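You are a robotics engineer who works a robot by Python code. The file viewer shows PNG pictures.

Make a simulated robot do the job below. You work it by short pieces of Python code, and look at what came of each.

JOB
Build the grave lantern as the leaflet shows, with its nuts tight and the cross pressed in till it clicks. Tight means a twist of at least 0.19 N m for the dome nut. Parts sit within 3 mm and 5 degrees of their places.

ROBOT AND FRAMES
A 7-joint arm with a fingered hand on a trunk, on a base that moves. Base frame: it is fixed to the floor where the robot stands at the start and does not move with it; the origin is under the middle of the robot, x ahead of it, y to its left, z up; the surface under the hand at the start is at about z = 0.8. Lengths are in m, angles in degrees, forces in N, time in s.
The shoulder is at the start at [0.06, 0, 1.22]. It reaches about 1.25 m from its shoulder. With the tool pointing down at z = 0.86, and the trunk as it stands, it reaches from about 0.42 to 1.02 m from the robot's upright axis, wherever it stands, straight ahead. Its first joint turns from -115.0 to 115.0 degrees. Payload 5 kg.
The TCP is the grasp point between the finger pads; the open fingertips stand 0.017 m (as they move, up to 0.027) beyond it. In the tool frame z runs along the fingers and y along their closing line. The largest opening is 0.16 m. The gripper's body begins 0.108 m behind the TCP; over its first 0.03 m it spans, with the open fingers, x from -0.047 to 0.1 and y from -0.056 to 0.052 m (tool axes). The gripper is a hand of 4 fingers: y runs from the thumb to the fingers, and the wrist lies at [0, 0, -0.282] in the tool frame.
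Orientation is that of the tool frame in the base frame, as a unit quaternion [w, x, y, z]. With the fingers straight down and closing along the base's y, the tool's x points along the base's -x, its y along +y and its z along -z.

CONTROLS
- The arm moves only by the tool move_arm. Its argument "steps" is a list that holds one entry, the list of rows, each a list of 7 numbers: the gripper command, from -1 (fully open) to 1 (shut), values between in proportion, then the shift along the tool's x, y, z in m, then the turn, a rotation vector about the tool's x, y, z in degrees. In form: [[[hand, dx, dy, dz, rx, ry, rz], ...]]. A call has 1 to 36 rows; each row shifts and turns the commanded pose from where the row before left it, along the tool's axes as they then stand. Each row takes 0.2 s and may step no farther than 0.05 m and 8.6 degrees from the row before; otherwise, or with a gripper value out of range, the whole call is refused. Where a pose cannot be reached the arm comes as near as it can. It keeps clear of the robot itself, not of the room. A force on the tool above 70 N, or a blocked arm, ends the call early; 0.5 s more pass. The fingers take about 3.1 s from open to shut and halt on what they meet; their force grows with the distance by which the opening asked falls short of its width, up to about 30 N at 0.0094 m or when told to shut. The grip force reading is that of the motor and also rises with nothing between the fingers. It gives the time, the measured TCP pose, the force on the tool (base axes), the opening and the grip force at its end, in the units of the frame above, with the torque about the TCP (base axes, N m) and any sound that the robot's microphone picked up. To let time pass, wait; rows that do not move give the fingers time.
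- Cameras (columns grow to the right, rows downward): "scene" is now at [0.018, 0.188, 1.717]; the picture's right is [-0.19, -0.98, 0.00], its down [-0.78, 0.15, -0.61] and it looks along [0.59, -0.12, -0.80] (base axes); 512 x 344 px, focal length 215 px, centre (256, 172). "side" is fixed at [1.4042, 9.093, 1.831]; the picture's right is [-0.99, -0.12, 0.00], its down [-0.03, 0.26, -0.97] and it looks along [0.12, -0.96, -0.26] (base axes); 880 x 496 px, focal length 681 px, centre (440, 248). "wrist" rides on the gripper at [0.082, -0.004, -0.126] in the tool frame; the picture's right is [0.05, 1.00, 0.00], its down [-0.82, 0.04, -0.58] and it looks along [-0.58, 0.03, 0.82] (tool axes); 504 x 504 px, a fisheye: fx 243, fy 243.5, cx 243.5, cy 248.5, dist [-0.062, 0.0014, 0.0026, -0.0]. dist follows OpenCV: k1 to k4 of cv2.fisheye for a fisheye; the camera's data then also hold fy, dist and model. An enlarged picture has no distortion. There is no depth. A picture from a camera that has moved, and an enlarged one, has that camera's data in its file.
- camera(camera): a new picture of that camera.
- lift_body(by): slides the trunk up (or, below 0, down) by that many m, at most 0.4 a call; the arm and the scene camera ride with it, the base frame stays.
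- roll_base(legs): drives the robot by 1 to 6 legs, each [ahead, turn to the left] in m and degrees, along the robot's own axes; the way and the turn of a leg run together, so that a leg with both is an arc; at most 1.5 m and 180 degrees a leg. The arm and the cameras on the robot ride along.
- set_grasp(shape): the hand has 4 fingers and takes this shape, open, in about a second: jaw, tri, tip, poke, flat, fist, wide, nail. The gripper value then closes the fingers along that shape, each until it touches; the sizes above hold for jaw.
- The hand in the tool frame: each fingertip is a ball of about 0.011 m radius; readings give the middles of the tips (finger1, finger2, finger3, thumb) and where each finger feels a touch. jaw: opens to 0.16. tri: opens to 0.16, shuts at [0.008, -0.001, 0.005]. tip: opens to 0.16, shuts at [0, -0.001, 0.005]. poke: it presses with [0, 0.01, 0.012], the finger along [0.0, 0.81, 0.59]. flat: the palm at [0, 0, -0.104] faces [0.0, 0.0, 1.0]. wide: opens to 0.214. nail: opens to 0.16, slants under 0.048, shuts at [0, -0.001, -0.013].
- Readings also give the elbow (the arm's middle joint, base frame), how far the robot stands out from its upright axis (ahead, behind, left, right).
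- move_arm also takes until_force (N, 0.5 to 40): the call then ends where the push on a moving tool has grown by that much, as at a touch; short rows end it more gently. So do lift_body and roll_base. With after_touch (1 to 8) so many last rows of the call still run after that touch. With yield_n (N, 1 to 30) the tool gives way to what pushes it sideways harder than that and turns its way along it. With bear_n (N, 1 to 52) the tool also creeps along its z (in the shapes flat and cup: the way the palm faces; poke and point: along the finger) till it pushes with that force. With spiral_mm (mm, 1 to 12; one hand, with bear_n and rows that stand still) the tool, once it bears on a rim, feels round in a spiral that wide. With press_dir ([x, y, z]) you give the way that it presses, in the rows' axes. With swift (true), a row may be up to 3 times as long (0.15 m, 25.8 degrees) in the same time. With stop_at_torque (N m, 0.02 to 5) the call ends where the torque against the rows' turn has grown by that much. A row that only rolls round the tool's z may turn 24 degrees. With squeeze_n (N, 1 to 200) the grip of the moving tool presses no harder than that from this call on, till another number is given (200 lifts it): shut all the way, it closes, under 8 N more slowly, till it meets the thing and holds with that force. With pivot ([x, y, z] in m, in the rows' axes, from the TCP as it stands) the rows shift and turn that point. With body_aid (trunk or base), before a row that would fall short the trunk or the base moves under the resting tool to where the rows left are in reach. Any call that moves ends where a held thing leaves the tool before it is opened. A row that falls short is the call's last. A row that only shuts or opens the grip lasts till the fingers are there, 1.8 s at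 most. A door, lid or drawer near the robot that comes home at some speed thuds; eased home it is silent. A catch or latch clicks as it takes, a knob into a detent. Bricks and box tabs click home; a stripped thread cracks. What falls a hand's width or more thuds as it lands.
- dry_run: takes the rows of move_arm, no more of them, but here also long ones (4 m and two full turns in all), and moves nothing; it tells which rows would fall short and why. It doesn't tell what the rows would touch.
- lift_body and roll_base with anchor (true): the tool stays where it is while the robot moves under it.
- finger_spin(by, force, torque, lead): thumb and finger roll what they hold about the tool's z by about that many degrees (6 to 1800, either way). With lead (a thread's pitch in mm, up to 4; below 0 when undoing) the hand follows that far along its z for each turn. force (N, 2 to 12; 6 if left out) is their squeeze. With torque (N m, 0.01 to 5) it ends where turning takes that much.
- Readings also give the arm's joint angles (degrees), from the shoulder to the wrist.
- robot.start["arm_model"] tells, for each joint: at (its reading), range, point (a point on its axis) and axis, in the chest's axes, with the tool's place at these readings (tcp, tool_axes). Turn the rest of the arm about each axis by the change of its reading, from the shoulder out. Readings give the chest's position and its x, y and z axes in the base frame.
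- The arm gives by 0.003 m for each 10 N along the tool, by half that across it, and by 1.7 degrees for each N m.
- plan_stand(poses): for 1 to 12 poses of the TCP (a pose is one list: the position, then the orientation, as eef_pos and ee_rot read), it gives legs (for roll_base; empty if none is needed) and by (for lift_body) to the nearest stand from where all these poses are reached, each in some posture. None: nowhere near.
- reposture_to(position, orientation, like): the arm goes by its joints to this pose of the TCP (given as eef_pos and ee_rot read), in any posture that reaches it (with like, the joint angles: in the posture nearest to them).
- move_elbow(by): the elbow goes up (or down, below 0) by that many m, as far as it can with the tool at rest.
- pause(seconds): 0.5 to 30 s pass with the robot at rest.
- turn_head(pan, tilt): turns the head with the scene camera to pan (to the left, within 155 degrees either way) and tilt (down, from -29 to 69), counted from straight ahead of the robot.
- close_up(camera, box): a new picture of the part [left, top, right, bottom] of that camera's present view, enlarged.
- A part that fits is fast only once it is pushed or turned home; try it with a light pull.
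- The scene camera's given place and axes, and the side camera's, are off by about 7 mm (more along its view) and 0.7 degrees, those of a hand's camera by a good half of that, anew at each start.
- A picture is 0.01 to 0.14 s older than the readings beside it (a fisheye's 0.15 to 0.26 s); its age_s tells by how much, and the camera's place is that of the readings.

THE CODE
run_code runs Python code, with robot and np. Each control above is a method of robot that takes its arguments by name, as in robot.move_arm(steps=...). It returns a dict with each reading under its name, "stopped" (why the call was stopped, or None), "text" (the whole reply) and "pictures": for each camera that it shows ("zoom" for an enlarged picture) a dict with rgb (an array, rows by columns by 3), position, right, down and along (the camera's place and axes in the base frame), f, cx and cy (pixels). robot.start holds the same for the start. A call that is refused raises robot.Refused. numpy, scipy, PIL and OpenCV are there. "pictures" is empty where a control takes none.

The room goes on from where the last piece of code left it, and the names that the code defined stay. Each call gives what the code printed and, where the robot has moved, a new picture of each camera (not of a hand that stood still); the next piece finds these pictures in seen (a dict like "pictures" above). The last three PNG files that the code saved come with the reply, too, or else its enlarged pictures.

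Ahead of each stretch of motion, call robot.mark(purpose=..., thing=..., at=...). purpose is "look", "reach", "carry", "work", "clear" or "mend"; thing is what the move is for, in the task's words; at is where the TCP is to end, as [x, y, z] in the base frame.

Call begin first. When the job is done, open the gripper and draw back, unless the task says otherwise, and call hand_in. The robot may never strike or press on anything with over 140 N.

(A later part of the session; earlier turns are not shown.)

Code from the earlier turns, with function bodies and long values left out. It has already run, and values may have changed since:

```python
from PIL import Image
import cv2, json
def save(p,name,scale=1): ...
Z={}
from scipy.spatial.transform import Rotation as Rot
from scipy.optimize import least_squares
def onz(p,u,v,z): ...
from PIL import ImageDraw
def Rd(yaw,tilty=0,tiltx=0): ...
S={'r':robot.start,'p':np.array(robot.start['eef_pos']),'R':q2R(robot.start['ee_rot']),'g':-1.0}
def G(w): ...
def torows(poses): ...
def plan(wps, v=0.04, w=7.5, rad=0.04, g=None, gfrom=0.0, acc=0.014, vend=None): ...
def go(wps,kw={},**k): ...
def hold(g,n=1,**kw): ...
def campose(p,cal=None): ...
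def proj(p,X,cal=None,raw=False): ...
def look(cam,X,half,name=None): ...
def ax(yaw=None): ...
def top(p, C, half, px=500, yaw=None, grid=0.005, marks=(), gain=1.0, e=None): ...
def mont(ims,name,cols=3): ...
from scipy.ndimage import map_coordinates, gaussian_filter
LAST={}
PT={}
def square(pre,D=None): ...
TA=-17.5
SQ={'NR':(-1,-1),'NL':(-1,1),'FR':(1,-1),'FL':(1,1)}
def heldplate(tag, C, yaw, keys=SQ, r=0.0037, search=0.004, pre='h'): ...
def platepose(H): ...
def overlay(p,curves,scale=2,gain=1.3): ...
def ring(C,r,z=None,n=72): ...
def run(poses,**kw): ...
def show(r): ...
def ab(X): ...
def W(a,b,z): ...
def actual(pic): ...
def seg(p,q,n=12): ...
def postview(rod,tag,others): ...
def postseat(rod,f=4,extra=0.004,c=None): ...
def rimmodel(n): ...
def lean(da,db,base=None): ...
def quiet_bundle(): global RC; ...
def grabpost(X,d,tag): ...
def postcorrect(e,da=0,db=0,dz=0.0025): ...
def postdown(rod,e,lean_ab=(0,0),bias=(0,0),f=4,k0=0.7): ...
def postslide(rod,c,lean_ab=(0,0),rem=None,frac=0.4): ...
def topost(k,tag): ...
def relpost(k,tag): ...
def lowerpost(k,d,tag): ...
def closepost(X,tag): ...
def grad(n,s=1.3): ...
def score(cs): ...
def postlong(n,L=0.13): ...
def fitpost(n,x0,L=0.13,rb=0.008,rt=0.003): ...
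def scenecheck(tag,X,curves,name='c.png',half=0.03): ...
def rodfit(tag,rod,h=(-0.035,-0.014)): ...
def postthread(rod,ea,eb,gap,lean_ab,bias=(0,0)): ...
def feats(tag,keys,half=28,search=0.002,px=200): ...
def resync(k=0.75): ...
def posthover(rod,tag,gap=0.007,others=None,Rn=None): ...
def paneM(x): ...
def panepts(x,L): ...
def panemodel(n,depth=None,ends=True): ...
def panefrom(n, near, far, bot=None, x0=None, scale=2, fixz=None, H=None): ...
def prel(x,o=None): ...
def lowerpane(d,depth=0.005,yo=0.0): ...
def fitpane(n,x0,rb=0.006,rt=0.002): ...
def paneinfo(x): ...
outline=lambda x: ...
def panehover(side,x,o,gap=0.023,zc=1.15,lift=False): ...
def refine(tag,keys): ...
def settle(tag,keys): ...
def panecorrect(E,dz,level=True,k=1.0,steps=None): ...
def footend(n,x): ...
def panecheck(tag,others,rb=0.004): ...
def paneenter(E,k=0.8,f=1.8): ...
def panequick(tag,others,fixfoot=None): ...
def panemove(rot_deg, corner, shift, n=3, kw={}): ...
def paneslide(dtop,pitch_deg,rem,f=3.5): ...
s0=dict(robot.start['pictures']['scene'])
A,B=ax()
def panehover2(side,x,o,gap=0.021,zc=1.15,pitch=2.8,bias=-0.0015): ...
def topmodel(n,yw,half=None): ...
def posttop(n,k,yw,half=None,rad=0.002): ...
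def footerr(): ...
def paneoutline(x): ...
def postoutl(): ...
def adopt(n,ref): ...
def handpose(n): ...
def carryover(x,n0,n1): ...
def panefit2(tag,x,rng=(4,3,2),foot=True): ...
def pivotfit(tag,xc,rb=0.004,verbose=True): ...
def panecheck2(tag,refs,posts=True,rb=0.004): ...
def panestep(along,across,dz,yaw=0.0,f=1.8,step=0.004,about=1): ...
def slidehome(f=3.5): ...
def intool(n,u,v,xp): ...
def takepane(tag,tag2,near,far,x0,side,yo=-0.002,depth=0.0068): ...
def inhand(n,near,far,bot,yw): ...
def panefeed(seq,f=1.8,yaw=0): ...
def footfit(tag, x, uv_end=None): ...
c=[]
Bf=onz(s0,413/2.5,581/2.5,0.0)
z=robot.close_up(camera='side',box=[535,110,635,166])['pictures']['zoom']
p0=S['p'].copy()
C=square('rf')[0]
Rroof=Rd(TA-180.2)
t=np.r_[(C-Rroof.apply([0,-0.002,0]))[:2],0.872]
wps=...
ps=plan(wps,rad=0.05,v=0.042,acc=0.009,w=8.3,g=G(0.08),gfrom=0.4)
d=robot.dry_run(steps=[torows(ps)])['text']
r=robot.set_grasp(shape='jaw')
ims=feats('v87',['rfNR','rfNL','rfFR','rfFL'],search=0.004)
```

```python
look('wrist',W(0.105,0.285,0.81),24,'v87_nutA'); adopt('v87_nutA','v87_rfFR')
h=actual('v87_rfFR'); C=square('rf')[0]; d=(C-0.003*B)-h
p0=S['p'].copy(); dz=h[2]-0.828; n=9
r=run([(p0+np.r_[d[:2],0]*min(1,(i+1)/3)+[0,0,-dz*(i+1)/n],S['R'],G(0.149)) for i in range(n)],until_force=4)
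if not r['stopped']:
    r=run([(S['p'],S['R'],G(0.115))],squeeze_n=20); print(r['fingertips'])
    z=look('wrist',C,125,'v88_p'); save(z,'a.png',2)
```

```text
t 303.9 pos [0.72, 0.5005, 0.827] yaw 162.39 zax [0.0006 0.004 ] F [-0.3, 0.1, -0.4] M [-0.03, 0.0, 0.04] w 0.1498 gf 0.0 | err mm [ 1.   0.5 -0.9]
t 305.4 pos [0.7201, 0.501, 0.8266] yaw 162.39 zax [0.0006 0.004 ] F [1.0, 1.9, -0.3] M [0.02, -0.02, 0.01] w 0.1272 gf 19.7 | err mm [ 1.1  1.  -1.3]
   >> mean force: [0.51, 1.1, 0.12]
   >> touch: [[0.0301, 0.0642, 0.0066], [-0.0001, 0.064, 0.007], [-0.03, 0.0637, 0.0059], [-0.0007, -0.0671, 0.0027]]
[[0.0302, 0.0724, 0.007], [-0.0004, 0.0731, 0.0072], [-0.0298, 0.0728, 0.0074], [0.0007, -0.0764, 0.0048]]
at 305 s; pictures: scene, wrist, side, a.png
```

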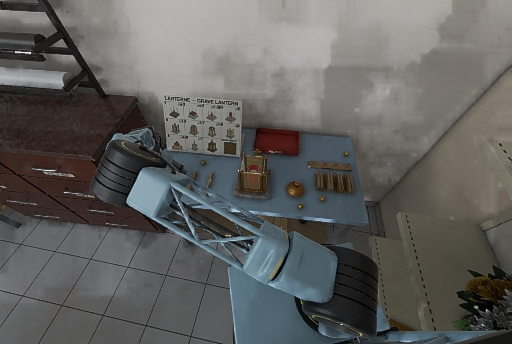

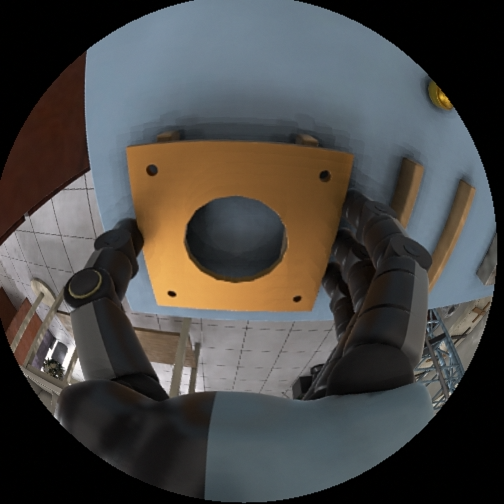

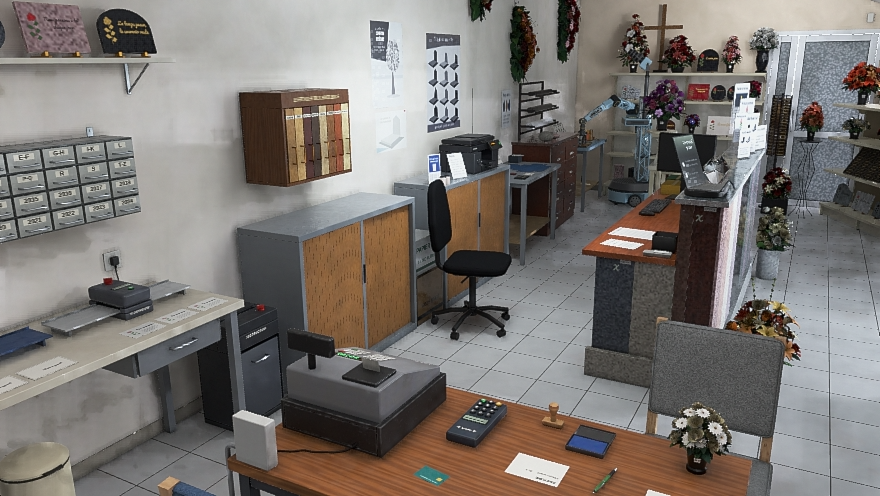

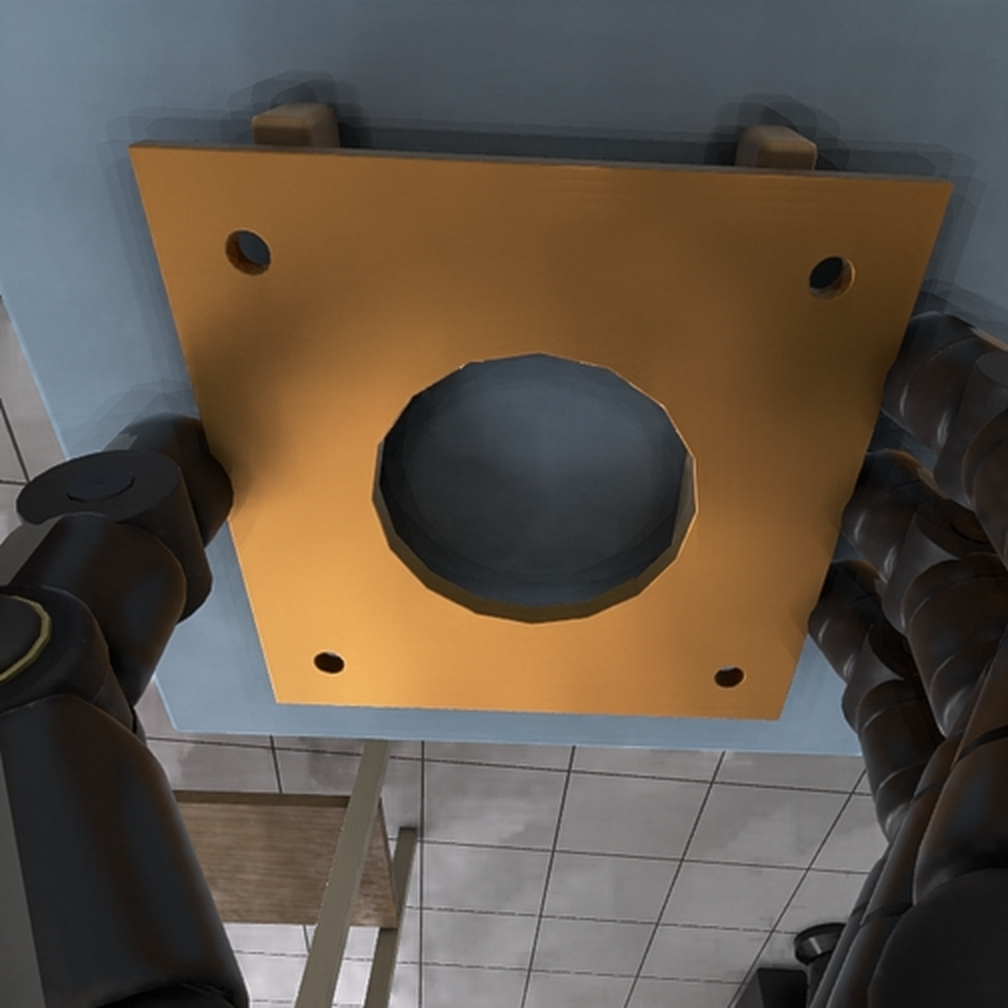

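```python
H,ims=heldplate('v88',C,TA,r=0.0036); Cp,Rp=platepose(H); o=np.array(S['r']['eef_pos']); rel=Cp-o; print('rel mm',rel*1000)
RCt=square('rod')[0]; print('rods',RCt,square('rod')[1])
dyaw=square('rod')[1]-(TA+np.degrees((Rp*Rot.from_euler('z',-TA,degrees=True)).as_rotvec()[2])); print('dyaw',dyaw)
t=RCt+[0,0,0.017]-rel; p0=S['p'].copy()
robot.mark(purpose="carry",thing="roof plate",at=[float(t[0]),float(t[1]),0.970])
Rn=Rot.from_euler('z',dyaw,degrees=True)*S['R']
r=go([(np.r_[p0[:2],1.045],None),(np.r_[t[:2],1.045],Rn),(t,None)],rad=0.06,v=0.036,acc=0.006)
print(S['r']['elbow'])
o=np.array(S['r']['eef_pos']); H,ims=heldplate('v89',o+rel,TA,r=0.0036); Cp,Rp=platepose(H); print('rel mm',(Cp-o)*1000)
z=look('wrist',Cp,125,'v89_p'); overlay(z,[ring(PT['rod'+k],0.002) for k in SQ]+postoutl(),2).save('a.png'); mont(ims,'b.png',4)
```

```text
hNR      v88_hNR      [0.657  0.4696 0.8251] r 3.69
hNL      v88_hNL      [0.6869 0.5651 0.8251] r 3.82
hFR      v88_hFR      [0.7525 0.4395 0.8251] r 3.67
hFL      v88_hFL      [0.7824 0.5352 0.8251] r 3.79
plate centre [0.7199 0.5023 0.8254] yaw -17.41 tilt [ 0.0297 -0.1165] res mm 0.04
rel mm [-0.2295  1.2778 -1.246 ]
rods [0.6224 0.0787 0.9817] -17.47613224357575
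dyaw -0.061416148565481166
t 310.7 pos [0.6224, 0.0782, 1.0001] yaw 162.39 zax [0.0006 0.004 ] F [0.4, 0.4, -6.5] M [-0.02, 0.0, 0.02] w 0.1272 gf 20.0 | err mm [-0.2  0.8  0.2]
   >> touch: [[0.0302, 0.0648, 0.0067], [-0.0003, 0.0642, 0.0063], [-0.0299, 0.0644, 0.007], [0.0, -0.0664, 0.0041]]
[0.3109, 0.2175, 1.5928]
hNR      v89_hNR      [0.563  0.0458 0.9989] r 3.58
hNL      v89_hNL      [0.5927 0.1396 0.9989] r 3.72
hFR      v89_hFR      [0.6566 0.0161 0.9989] r 3.54
hFL      v89_hFL      [0.6863 0.1106 0.9989] r 3.82
plate centre [0.6234 0.0785 0.9972] yaw -17.41 tilt [-0.273  -0.4075] res mm 0.02
rel mm [ 1.0482  0.2688 -2.9135]
at 311 s; pictures: scene, wrist, side, a.png, b.png
```

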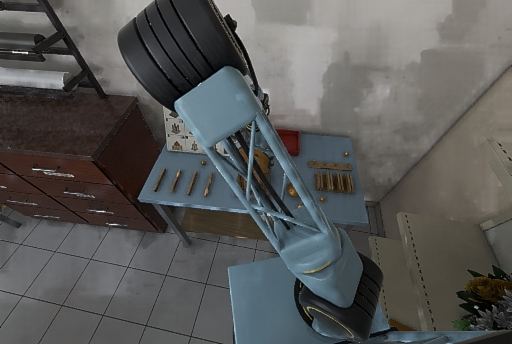

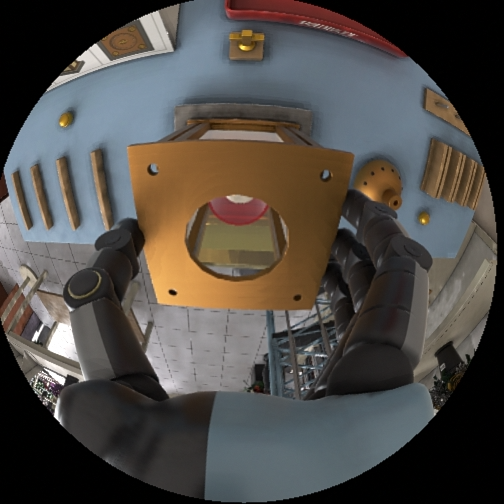

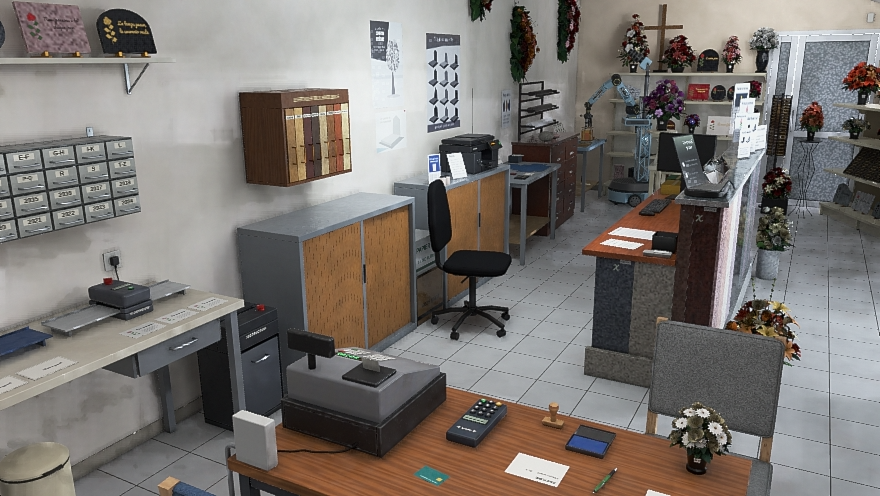

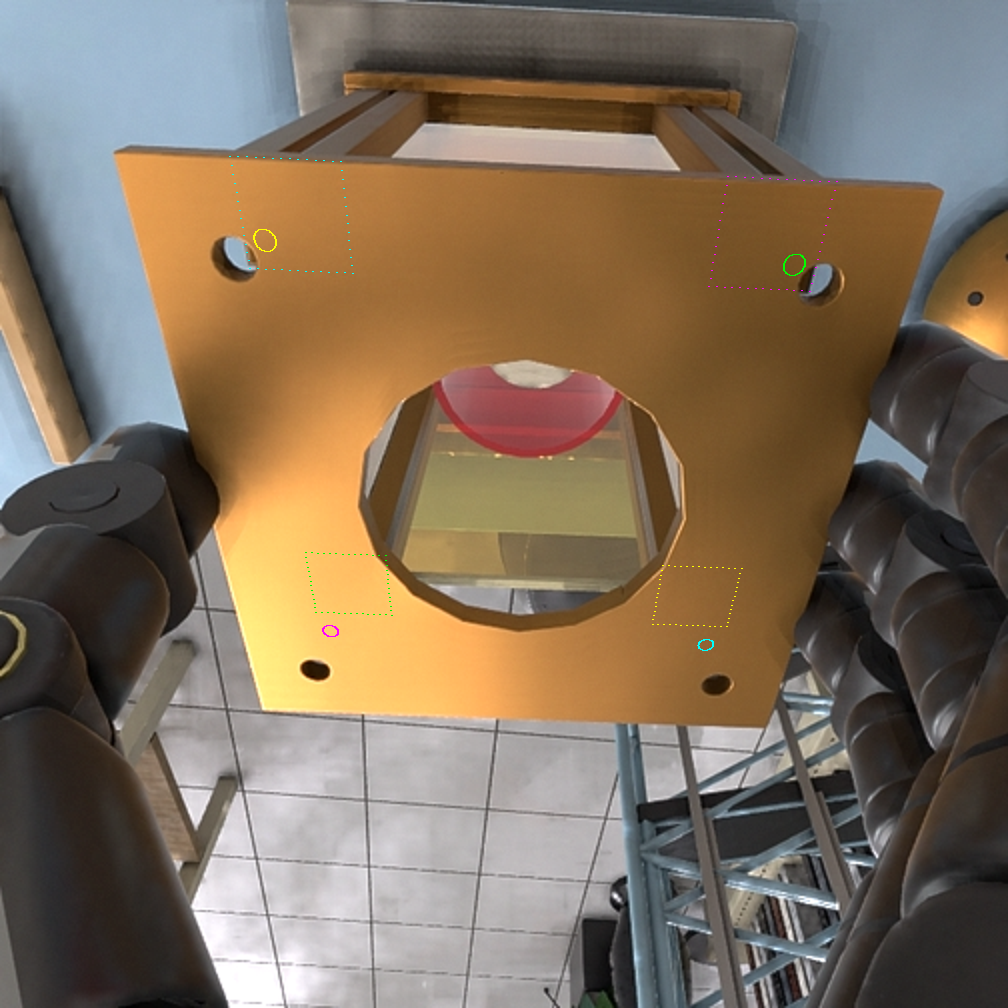

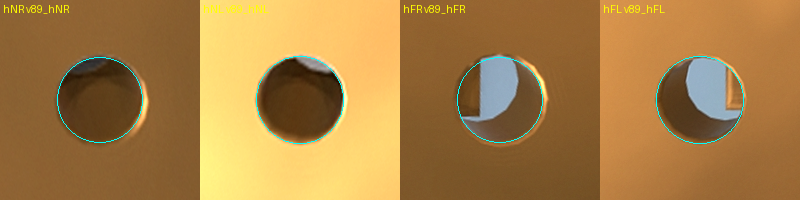

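```python
def thru(n,Cc,rr,px_,py_,z,px=200):
    half=rr*1.5+0.003; A,B=ax(); X=Cc-(py_-px/2)/px*2*half*A-(px_-px/2)/px*2*half*B
    return onz(Z[n],*proj(Z[n],X),z)
cFR=thru('v89_hFR',LAST['hFR'],0.00354,80,117,0.9635); cFL=thru('v89_hFL',LAST['hFL'],0.00382,126,110,0.9635)
print('FR post from corner',ab(cFR)+[0.011,0.011,0],'FL',ab(cFL)+[0.011,-0.011,0],'plate',ab(Cp),'rods',ab(RCt))
ims=[]
for k,X in(('FR',cFR),('FL',cFL)): ims.append(top(Z['v89_h'+k],X,0.006,400,grid=0.001,gain=1.3))
for n in('v89_p','v74_p'):
    for s in(1,-1): ims.append(top(Z[n],W(0.066,0.066*s,0.838),0.012,400,grid=0.002,gain=1.5))
mont(ims,'a.png',4)
```

```text
FR post from corner [ 0.0501 -0.0495  0.9635] FL [0.0507 0.0499 0.9635] plate [0.0011 0.0001 0.9972] rods [0.     0.     0.9817]
at 311 s; pictures: a.png
```

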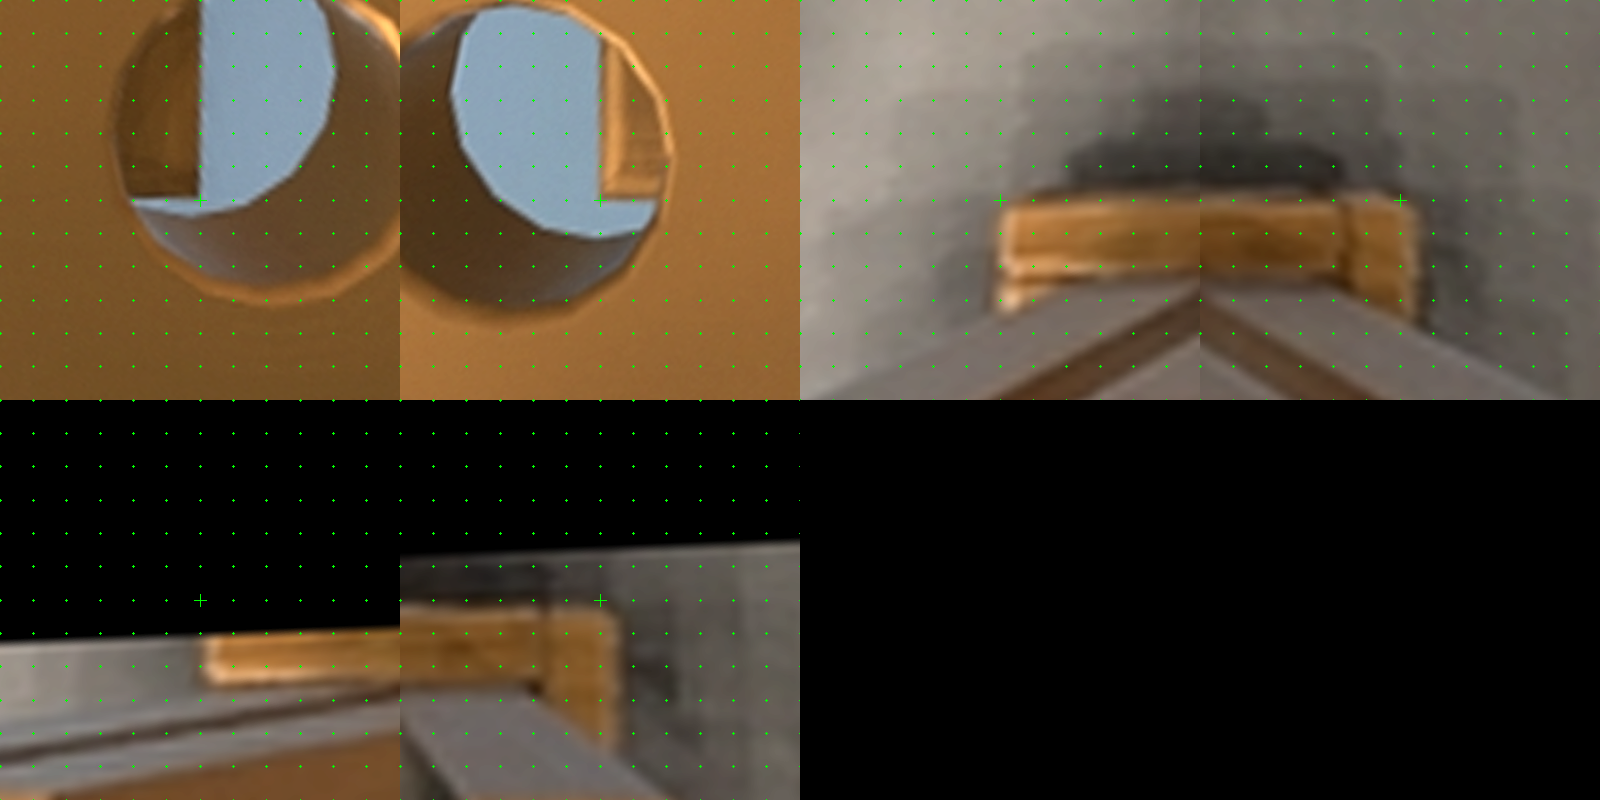

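```python
p0=S['p'].copy(); Rn=Rot.from_rotvec(np.radians([0.2,0.3,0]))*S['R']
r=run([(p0-0.0005*A+[0,0,-d*1e-3],Rn,S['g']) for d in(4,8,11,14,18,22,25,27.5,29.5,31.5,33.5,35.5)],until_force=8)
o=np.array(S['r']['eef_pos']); z=look('wrist',o,125,'v90_p'); save(z,'a.png',2)
z=robot.close_up(camera='side',box=[570,118,606,138])['pictures']['zoom']; save(z,'b.png',1.5)
```

```text
t 313.6 pos [0.6232, 0.0786, 0.9721] yaw 162.39 zax [0.0006 0.004 ] F [0.6, 0.1, -3.7] M [0.05, 0.02, 0.03] w 0.1271 gf 20.0 | err mm [1. 1. 0.]
   >> touch: [[0.03, 0.0652, 0.0064], [0.0005, 0.0648, 0.0069], [-0.0297, 0.0649, 0.0071], [0.0003, -0.0666, 0.004]]
   >> stopped in row 12: the force on the tool changed by as much as was asked; the commanded pose now lies on the row's line, as far along as the tool got
at 314 s; pictures: scene, wrist, side, a.png, b.png
```

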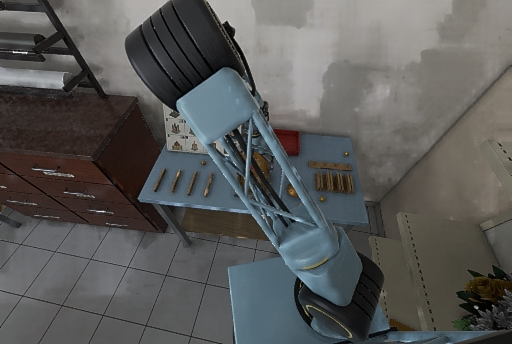

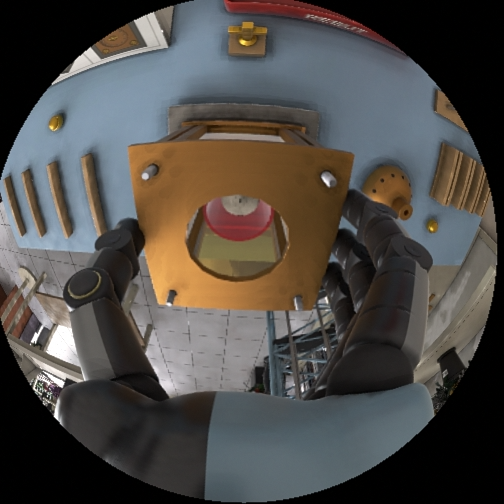

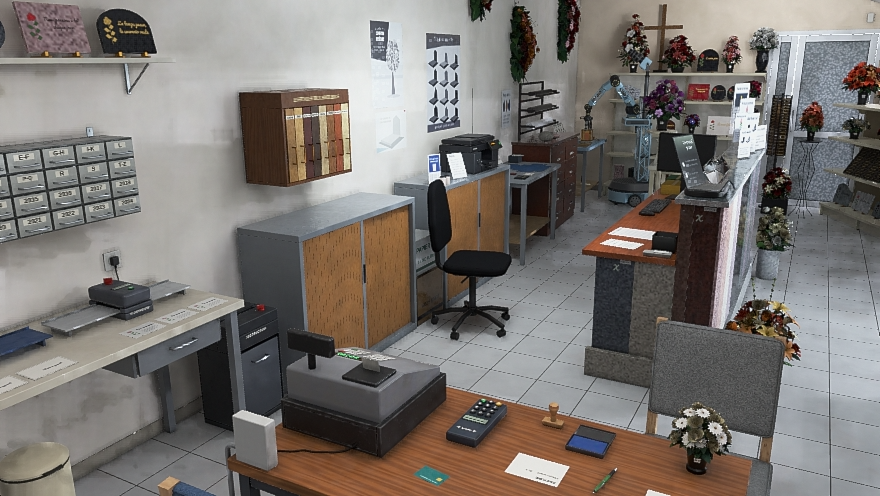

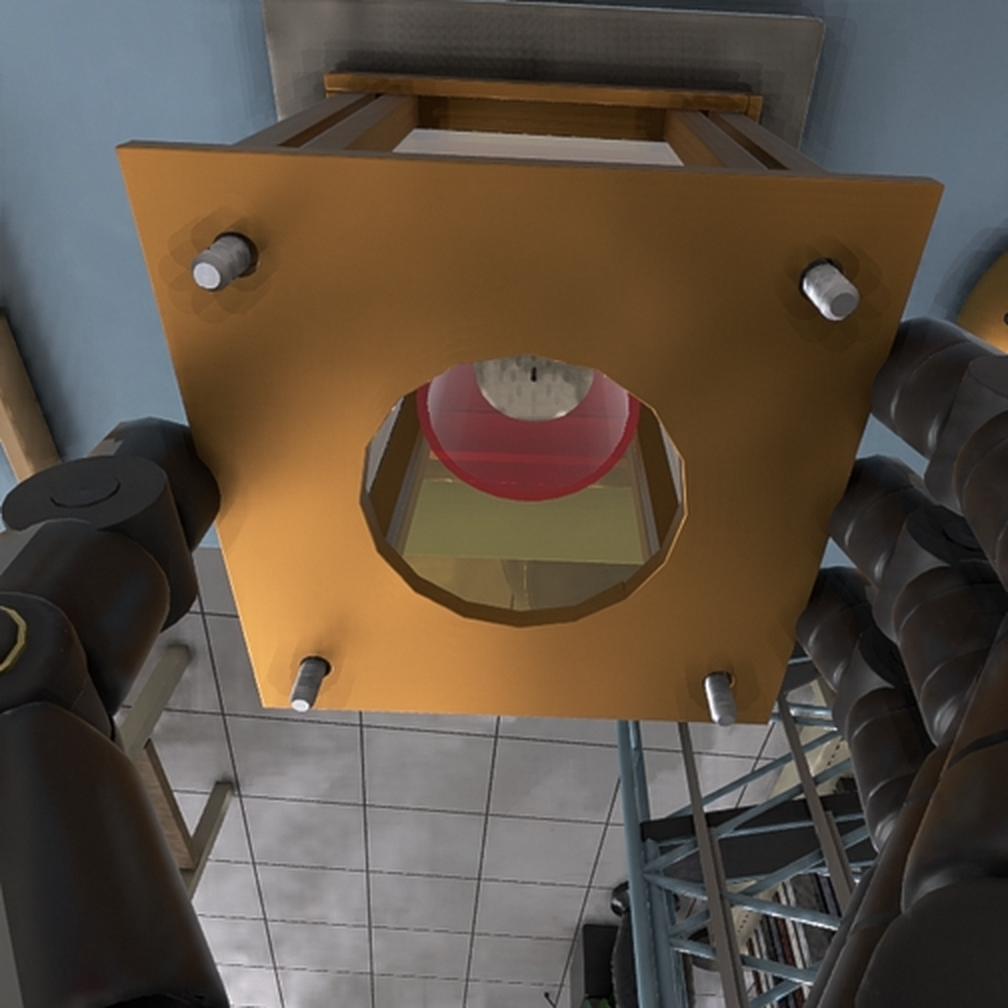

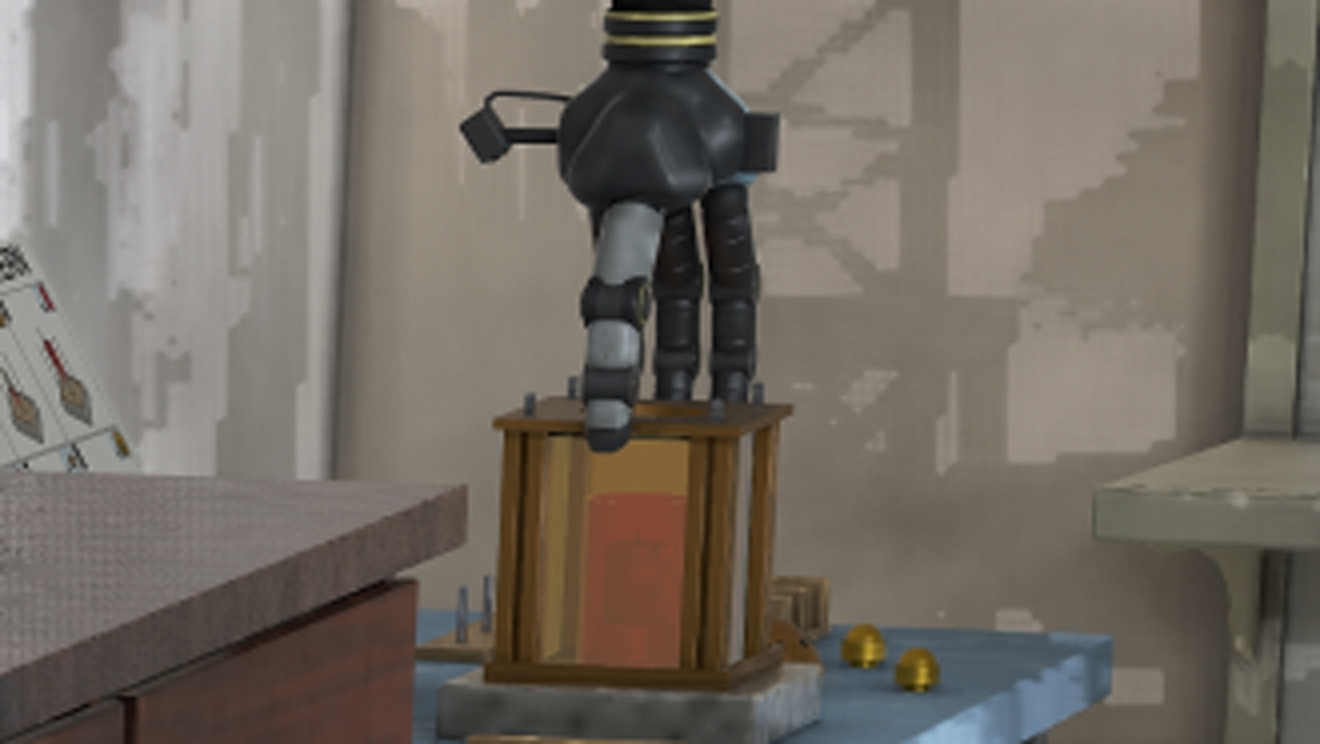

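```python
ims=feats('v90',['rodFR','rodFL','rodNR','rodNL','dome'],search=0.003); 
H,ims2=heldplate('v90',o+[0,0,-0.003],TA,r=0.0036,search=0.002); settle('v90',None); Cp,Rp=platepose(H)
z=look('wrist',W(-0.10,-0.235,0.81),21,'v90_nB'); adopt('v90_nB','v90_p')
z2=look('wrist',W(0.105,0.285,0.81),21,'v90_nA'); adopt('v90_nA','v90_p')
def im(z,s=1.2): 
    i=Image.fromarray(np.asarray(z['rgb']).astype(np.uint8)); return i.resize((int(i.width*s),int(i.height*s)),Image.LANCZOS)
mont([im(z),im(z2),im(Z['v87_nutA']),im(Z['v2_nut']),im(Z['v22_nut'])],'a.png')
z3=robot.close_up(camera='side',box=[590,130,600,136])['pictures']['zoom']; print(z3['f'],z3['rgb'].shape); save(z3,'b.png',1.5)
print([k for k in Z if 'leaf' in k or k.startswith('s_')])
```

```text
hNR      v90_hNR      [0.559  0.0454 0.9691] r 3.81
hNL      v90_hNL      [0.5891 0.1415 0.9691] r 3.91
hFR      v90_hFR      [0.6552 0.0153 0.9691] r 3.92
hFL      v90_hFL      [0.6852 0.1114 0.9691] r 3.92
refs ['rodFR', 'rodFL', 'rodNR', 'rodNL', 'dome'] dp [-0.3  0.2 -0.8] [ 0.02  0.03 -0.06]
plate centre [0.6223 0.0785 0.9692] yaw -17.43 tilt [0.0446 0.0787] res mm 0.04
10902.0 (496, 880, 3)
['s_plates', 's_pl', 's_racks', 's_hand']
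at 314 s; pictures: a.png, b.png
```

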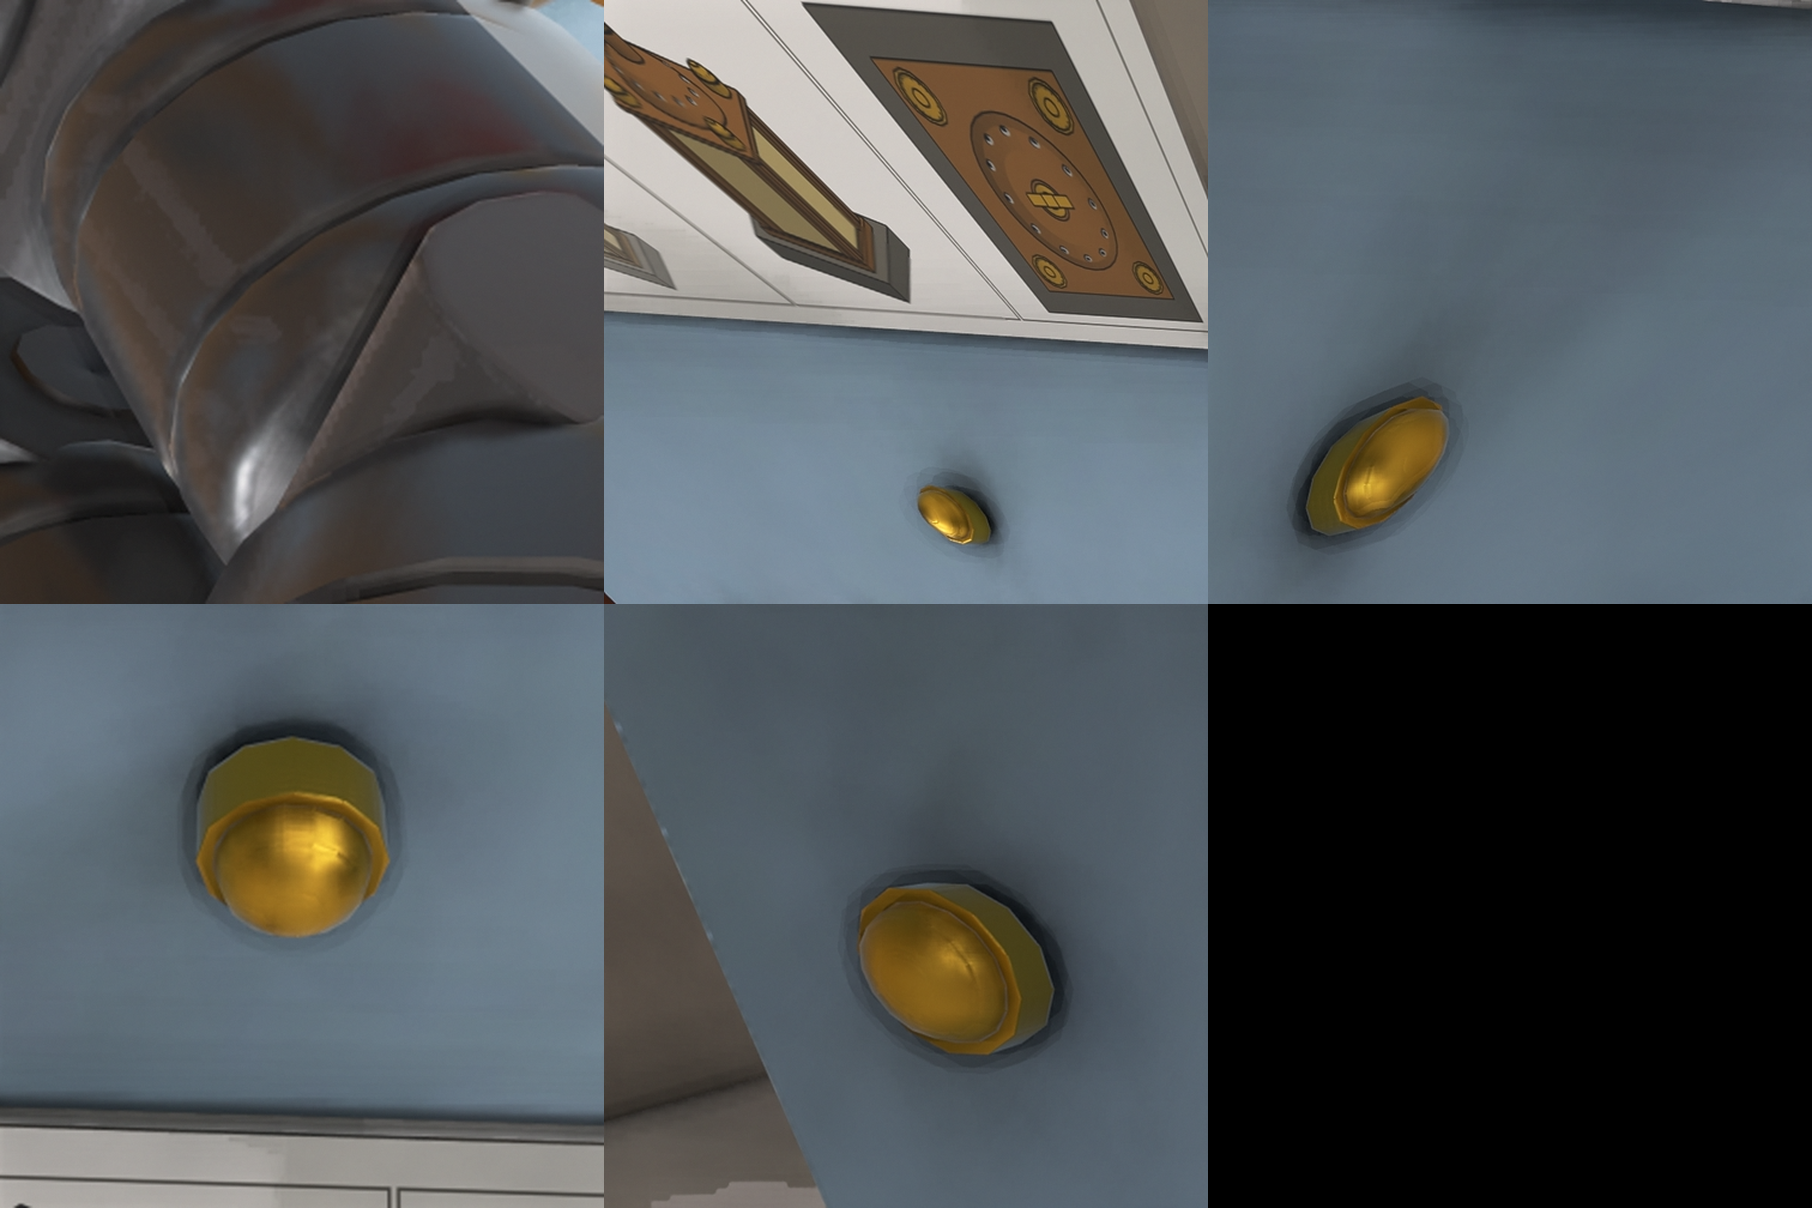

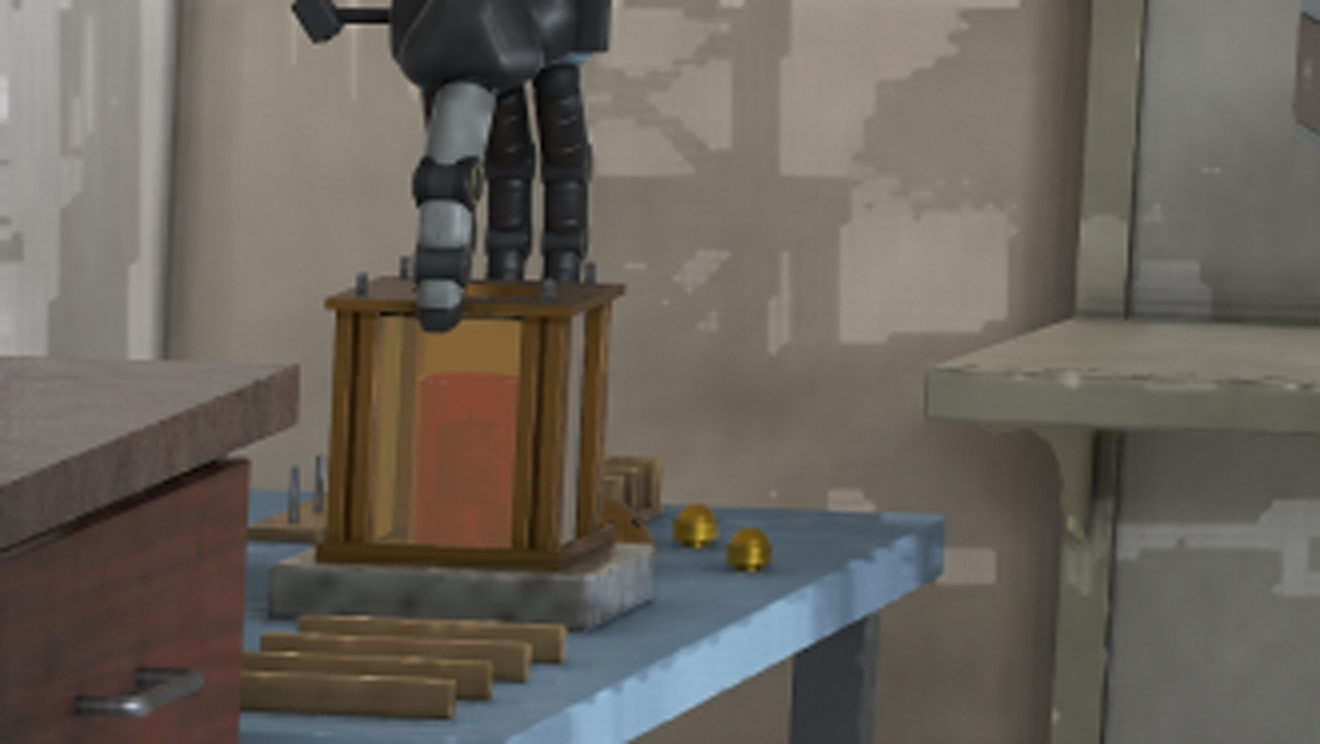

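```python
from scipy.spatial import ConvexHull
NUT={'R':0.0122,'h':0.012,'rd':0.0097,'zc':0.012}
def nutpts(X,yaw,N=None,rv=(0,0)):
    N=N or NUT; t=yaw+np.arange(12)*np.pi/6; c=np.c_[N['R']*np.cos(t),N['R']*np.sin(t)]
    th,ph=np.meshgrid(np.linspace(0,2*np.pi,48,endpoint=False),np.linspace(0,np.pi/2,14)); sp=N['rd']*np.c_[(np.cos(ph)*np.cos(th)).ravel(),(np.cos(ph)*np.sin(th)).ravel(),np.sin(ph).ravel()]+[0,0,N['zc']]
    L=np.r_[np.c_[c,np.zeros(12)],np.c_[c,np.full(12,N['h'])],sp]
    return np.array(X)+Rot.from_rotvec([rv[0],rv[1],0]).apply(L)
def nutmask(n,X):
    z=Z[n]; a=gaussian_filter(np.asarray(z['rgb']).astype(float),(0.6,0.6,0)); m=((a[...,0]-a[...,2])>0.12*(a[...,0]+a[...,2])*0.5+3)&(a[...,1]>0.55*a[...,0])
    m=cv2.morphologyEx(m.astype(np.uint8),cv2.MORPH_OPEN,np.ones((3,3),np.uint8))
    cs,_=cv2.findContours(m,cv2.RETR_EXTERNAL,cv2.CHAIN_APPROX_NONE); c0=proj(z,np.array(X)+[0,0,0.01])
    cs=[c[:,0]+0.5 for c in cs if cv2.contourArea(c)>150]; c=min(cs,key=lambda c:np.linalg.norm(c.mean(0)-c0)); 
    d=c-c.mean(0); return c+0.5*d/np.linalg.norm(d,axis=1)[:,None]
def hulld(uv,c):
    e=ConvexHull(uv).equations; return (c@e[:,:2].T+e[:,2]).max(1)
def nutdraw(n,pts,c=None,s=1.2):
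    z=Z[n]; uv=proj(z,pts); h=uv[ConvexHull(uv).vertices]*s; i=im(z,s); d=ImageDraw.Draw(i); d.line([tuple(p) for p in np.r_[h,h[:1]]],fill=(0,255,255))
    d.line([tuple(p) for p in np.r_[uv[12:24],uv[12:13]]*s],fill=(255,0,255))
    c=h.mean(0); return i.crop((int(c[0]-150),int(c[1]-150),int(c[0]+150),int(c[1]+150)))
XA=np.array([0.808,0.320,0.8]); XD=W(0.259,-0.5,0.8)
pics=[('v2_nut',0),('v87_nutA',0),('v22_nut',1)]; CS=[nutmask(n,(XA,XD)[k]) for n,k in pics]
def mk(x): return {'R':x[0],'h':x[1],'rd':x[2],'zc':x[3]}
def f(x): return np.concatenate([hulld(proj(Z[n],nutpts(np.r_[x[6+2*i:8+2*i],0.8],x[4+k],mk(x))),c) for i,((n,k),c) in enumerate(zip(pics,CS))])
best=min((least_squares(f,np.r_[0.012,0.012,0.0097,0.012,y1,y2,XA[:2],XA[:2],XD[:2]],x_scale=[.001]*4+[.1]*2+[.001]*6,loss='soft_l1') for y1 in(0,.26) for y2 in(0,.26)),key=lambda o:o.cost); x=best.x
print(mk(x),np.degrees(x[4:6]),x[6:],np.median(np.abs(best.fun)))
mont([nutdraw(n,nutpts(np.r_[x[6+2*i:8+2*i],0.8],x[4+k],mk(x)),s=1.4).resize((600,600)) for i,(n,k) in enumerate(pics)],'a.png'); NUT=mk(x); NP={'A':np.r_[x[6:8],0.8],'D':np.r_[x[10:12],0.8]}; NY={'A':x[4],'D':x[5]}
```

```text
{'R': np.float64(0.012385443838557327), 'h': np.float64(0.010939665032239804), 'rd': np.float64(0.010455335718852482), 'zc': np.float64(0.009228318962643986)} [-15.5686  28.1212] [ 0.8058  0.3195  0.803   0.3176  0.7216 -0.4811] 0.5330617383531262
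at 314 s; pictures: a.png
```

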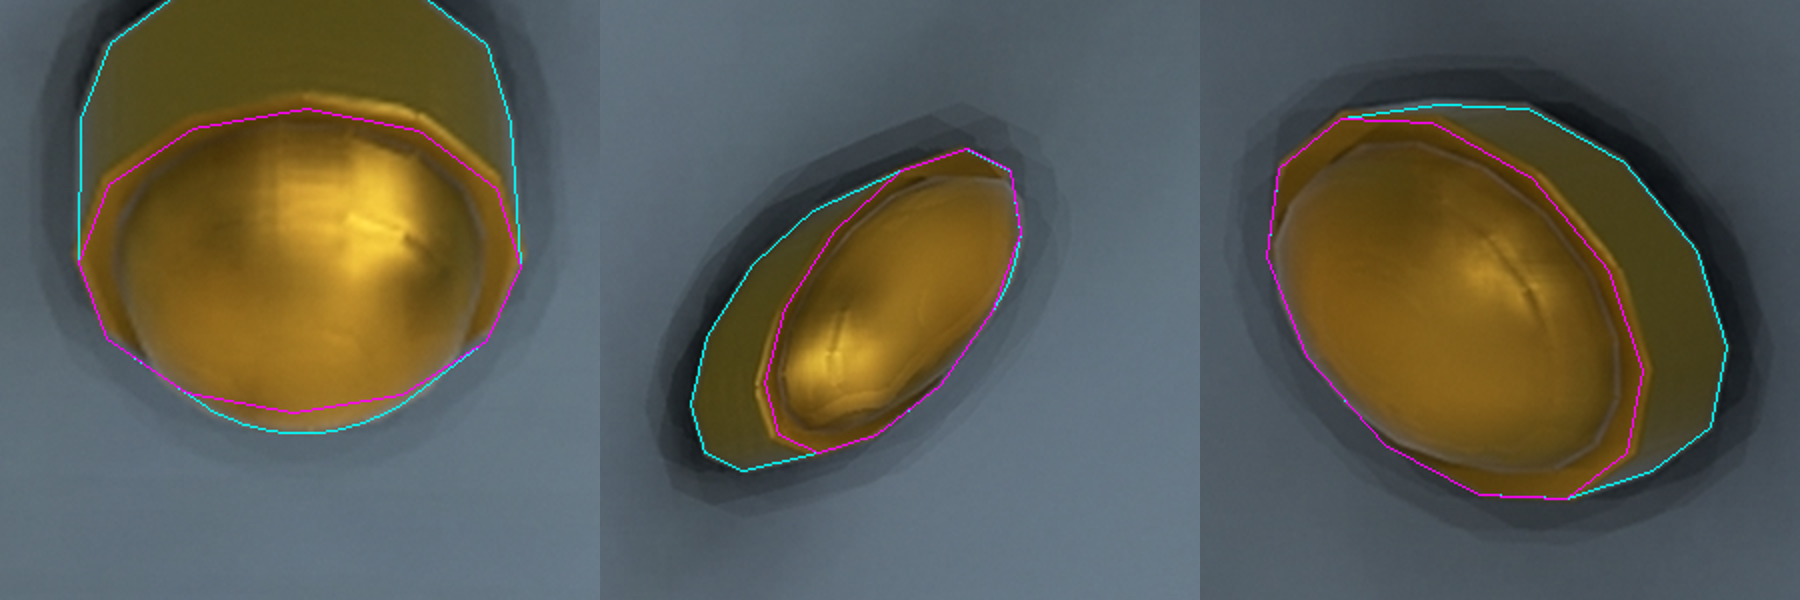

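```python
ims=[]
for k in('NR','NL','FR','FL'):
    z=look('wrist',PT['rod'+k]-[0,0,0.006],21,'v90_t'+k); adopt('v90_t'+k,'v90_p')
    c=proj(z,PT['rod'+k]-[0,0,0.006])*2.4
    ims.append(overlay(z,[seg(PT['rod'+k]+0.0045*B,PT['rod'+k]+0.0045*B-[0,0,0.012],13)],2.4,1.2).crop((int(c[0]-230),int(c[1]-300),int(c[0]+230),int(c[1]+300))))
mont(ims,'a.png',4)
# base height from three views of the same nut
pics=['v2_nut','v87_nutA','v90_nA']; CS=[nutmask(n,XA) for n in pics]
f=lambda x:np.concatenate([hulld(proj(Z[n],nutpts(x[5:8],x[4],mk(x))),c) for n,c in zip(pics,CS)])
o_=least_squares(f,np.r_[0.0124,0.0105,0.0104,0.0095,NY['A'],NP['A']],x_scale=[.001]*4+[.1]+[.001]*3,loss='soft_l1'); print(o_.x,np.median(np.abs(o_.fun)))
def views(X,rad=0.016,minpx=25):
    c=[]
    for n,z in Z.items():
        if z.get('model')=='fisheye' or z['cam']=='side': continue
        o,M=campose(z)
        if ((X-o)@M)[2]<=0.05: continue
        uv=proj(z,ring(X,rad)); H,Wd=z['rgb'].shape[:2]
        if (uv>0).all() and (uv[:,0]<Wd).all() and (uv[:,1]<H).all() and np.ptp(uv[:,0])>minpx: c.append((round(np.ptp(uv[:,0])),n))
    return sorted(c,reverse=True)
print(views(np.array([0.46,-0.11,0.81]))[:14]); print(views(np.array([0.49,-0.22,0.81]))[:14])
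```

```text
[ 0.0122  0.011   0.0107  0.0086 -0.2738  0.803   0.32    0.8027] 0.6390589029934688
[(186, 'v90_nB'), (108, 'v45_rodNR'), (82, 'v1_dome'), (76, 'v37_dome'), (76, 'v34_rodNR'), (71, 'v52_p'), (71, 'v51_p'), (69, 'v36_rodNR'), (64, 'v34_dome'), (57, 'v36_dome'), (44, 'v81_p'), (43, 'v79_p'), (41, 'w_dome'), (39, 'v71_p')]
[(126, 'v90_dome'), (109, 'v39_dome'), (108, 'v68_dome'), (107, 'v48_rodNR'), (105, 'v61_dome'), (103, 'v60_dome'), (101, 'v62_dome'), (100, 'v59_dome'), (92, 'v33_dome'), (92, 'v32_dome'), (79, 'v1_dome'), (68, 'v34_rodNR'), (65, 'v50_pane3'), (62, 'v36_rodNR')]
at 314 s; pictures: a.png
```

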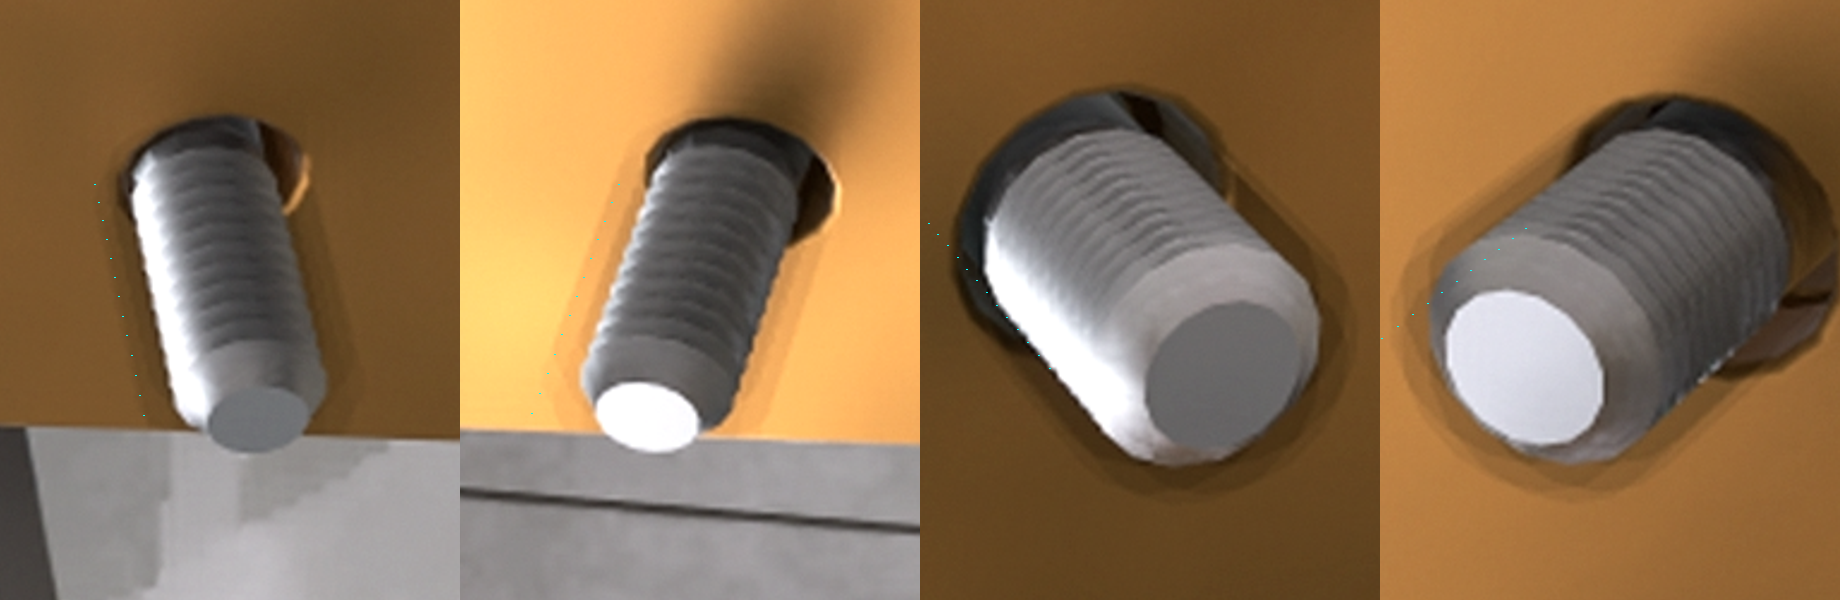

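```python
NUT={'R':0.0123,'h':0.0102,'rd':0.0105,'zc':0.009}; NZ=0.8028
def fitnut(pics,X0,z=None,show=True,yaws=(0,0.17,0.35)):
    CS=[nutmask(n,X0) for n in pics]
    P3=lambda x:np.r_[x[1:3],z] if z else x[1:4]
    f=lambda x:np.concatenate([hulld(proj(Z[n],nutpts(P3(x),x[0])),c) for n,c in zip(pics,CS)])
    c0=CS[0].mean(0); X1=onz(Z[pics[0]],*c0,X0[2]+0.008); 
    o=min((least_squares(f,np.r_[y,X1[:2],X0[2]],x_scale=[.1]+[.001]*3,loss='cauchy',f_scale=1.5) for y in yaws),key=lambda o:o.cost)
    X=P3(o.x); print(pics,'nut',X,ab(X),'vertex yaw %.1f'%(np.degrees(o.x[0])%30),'med px %.2f'%np.median(np.abs(o.fun)))
    return X,o.x[0],[nutdraw(n,nutpts(X,o.x[0])) for n in pics]
ims=[]
for key,X0,pics in(('B',np.array([0.46,-0.11,NZ]),['v45_rodNR','v52_p','v37_dome']),('C',np.array([0.49,-0.22,NZ]),['v50_pane3','v1_dome','v90_dome']),('D',np.r_[NP['D'][:2],NZ],['v22_nut']),('A',np.r_[NP['A'][:2],NZ],['v2_nut'])):
    for n in pics[::-1]:
        try: X,y,i=fitnut([n],X0,z=NZ); ims+=i; NP[key]=X; NY[key]=y
        except Exception as e: print(n,e)
mont(ims,'a.png',4)
```

```text
['v37_dome'] nut [ 0.4514 -0.1169  0.8028] [-0.1042 -0.238   0.8028] vertex yaw 1.0 med px 0.49
['v52_p'] nut [ 0.4376 -0.151   0.8028] [-0.1072 -0.2747  0.8028] vertex yaw 16.3 med px 9.47
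['v45_rodNR'] nut [ 0.4534 -0.1114  0.8028] [-0.104  -0.2322  0.8028] vertex yaw 20.7 med px 7.58
['v90_dome'] nut [ 0.4691 -0.235   0.8028] [-0.0518 -0.3452  0.8028] vertex yaw 8.3 med px 0.39
['v1_dome'] nut [ 0.469  -0.2353  0.8028] [-0.0519 -0.3456  0.8028] vertex yaw 5.9 med px 0.57
['v50_pane3'] nut [ 0.4587 -0.2499  0.8028] [-0.0573 -0.3627  0.8028] vertex yaw 3.7 med px 183.88
['v22_nut'] nut [ 0.7218 -0.4794  0.8028] [ 0.2626 -0.5024  0.8028] vertex yaw 28.2 med px 0.87
['v2_nut'] nut [0.8029 0.3201 0.8028] [0.0996 0.2845 0.8028] vertex yaw 14.0 med px 0.82
at 314 s; pictures: a.png
```

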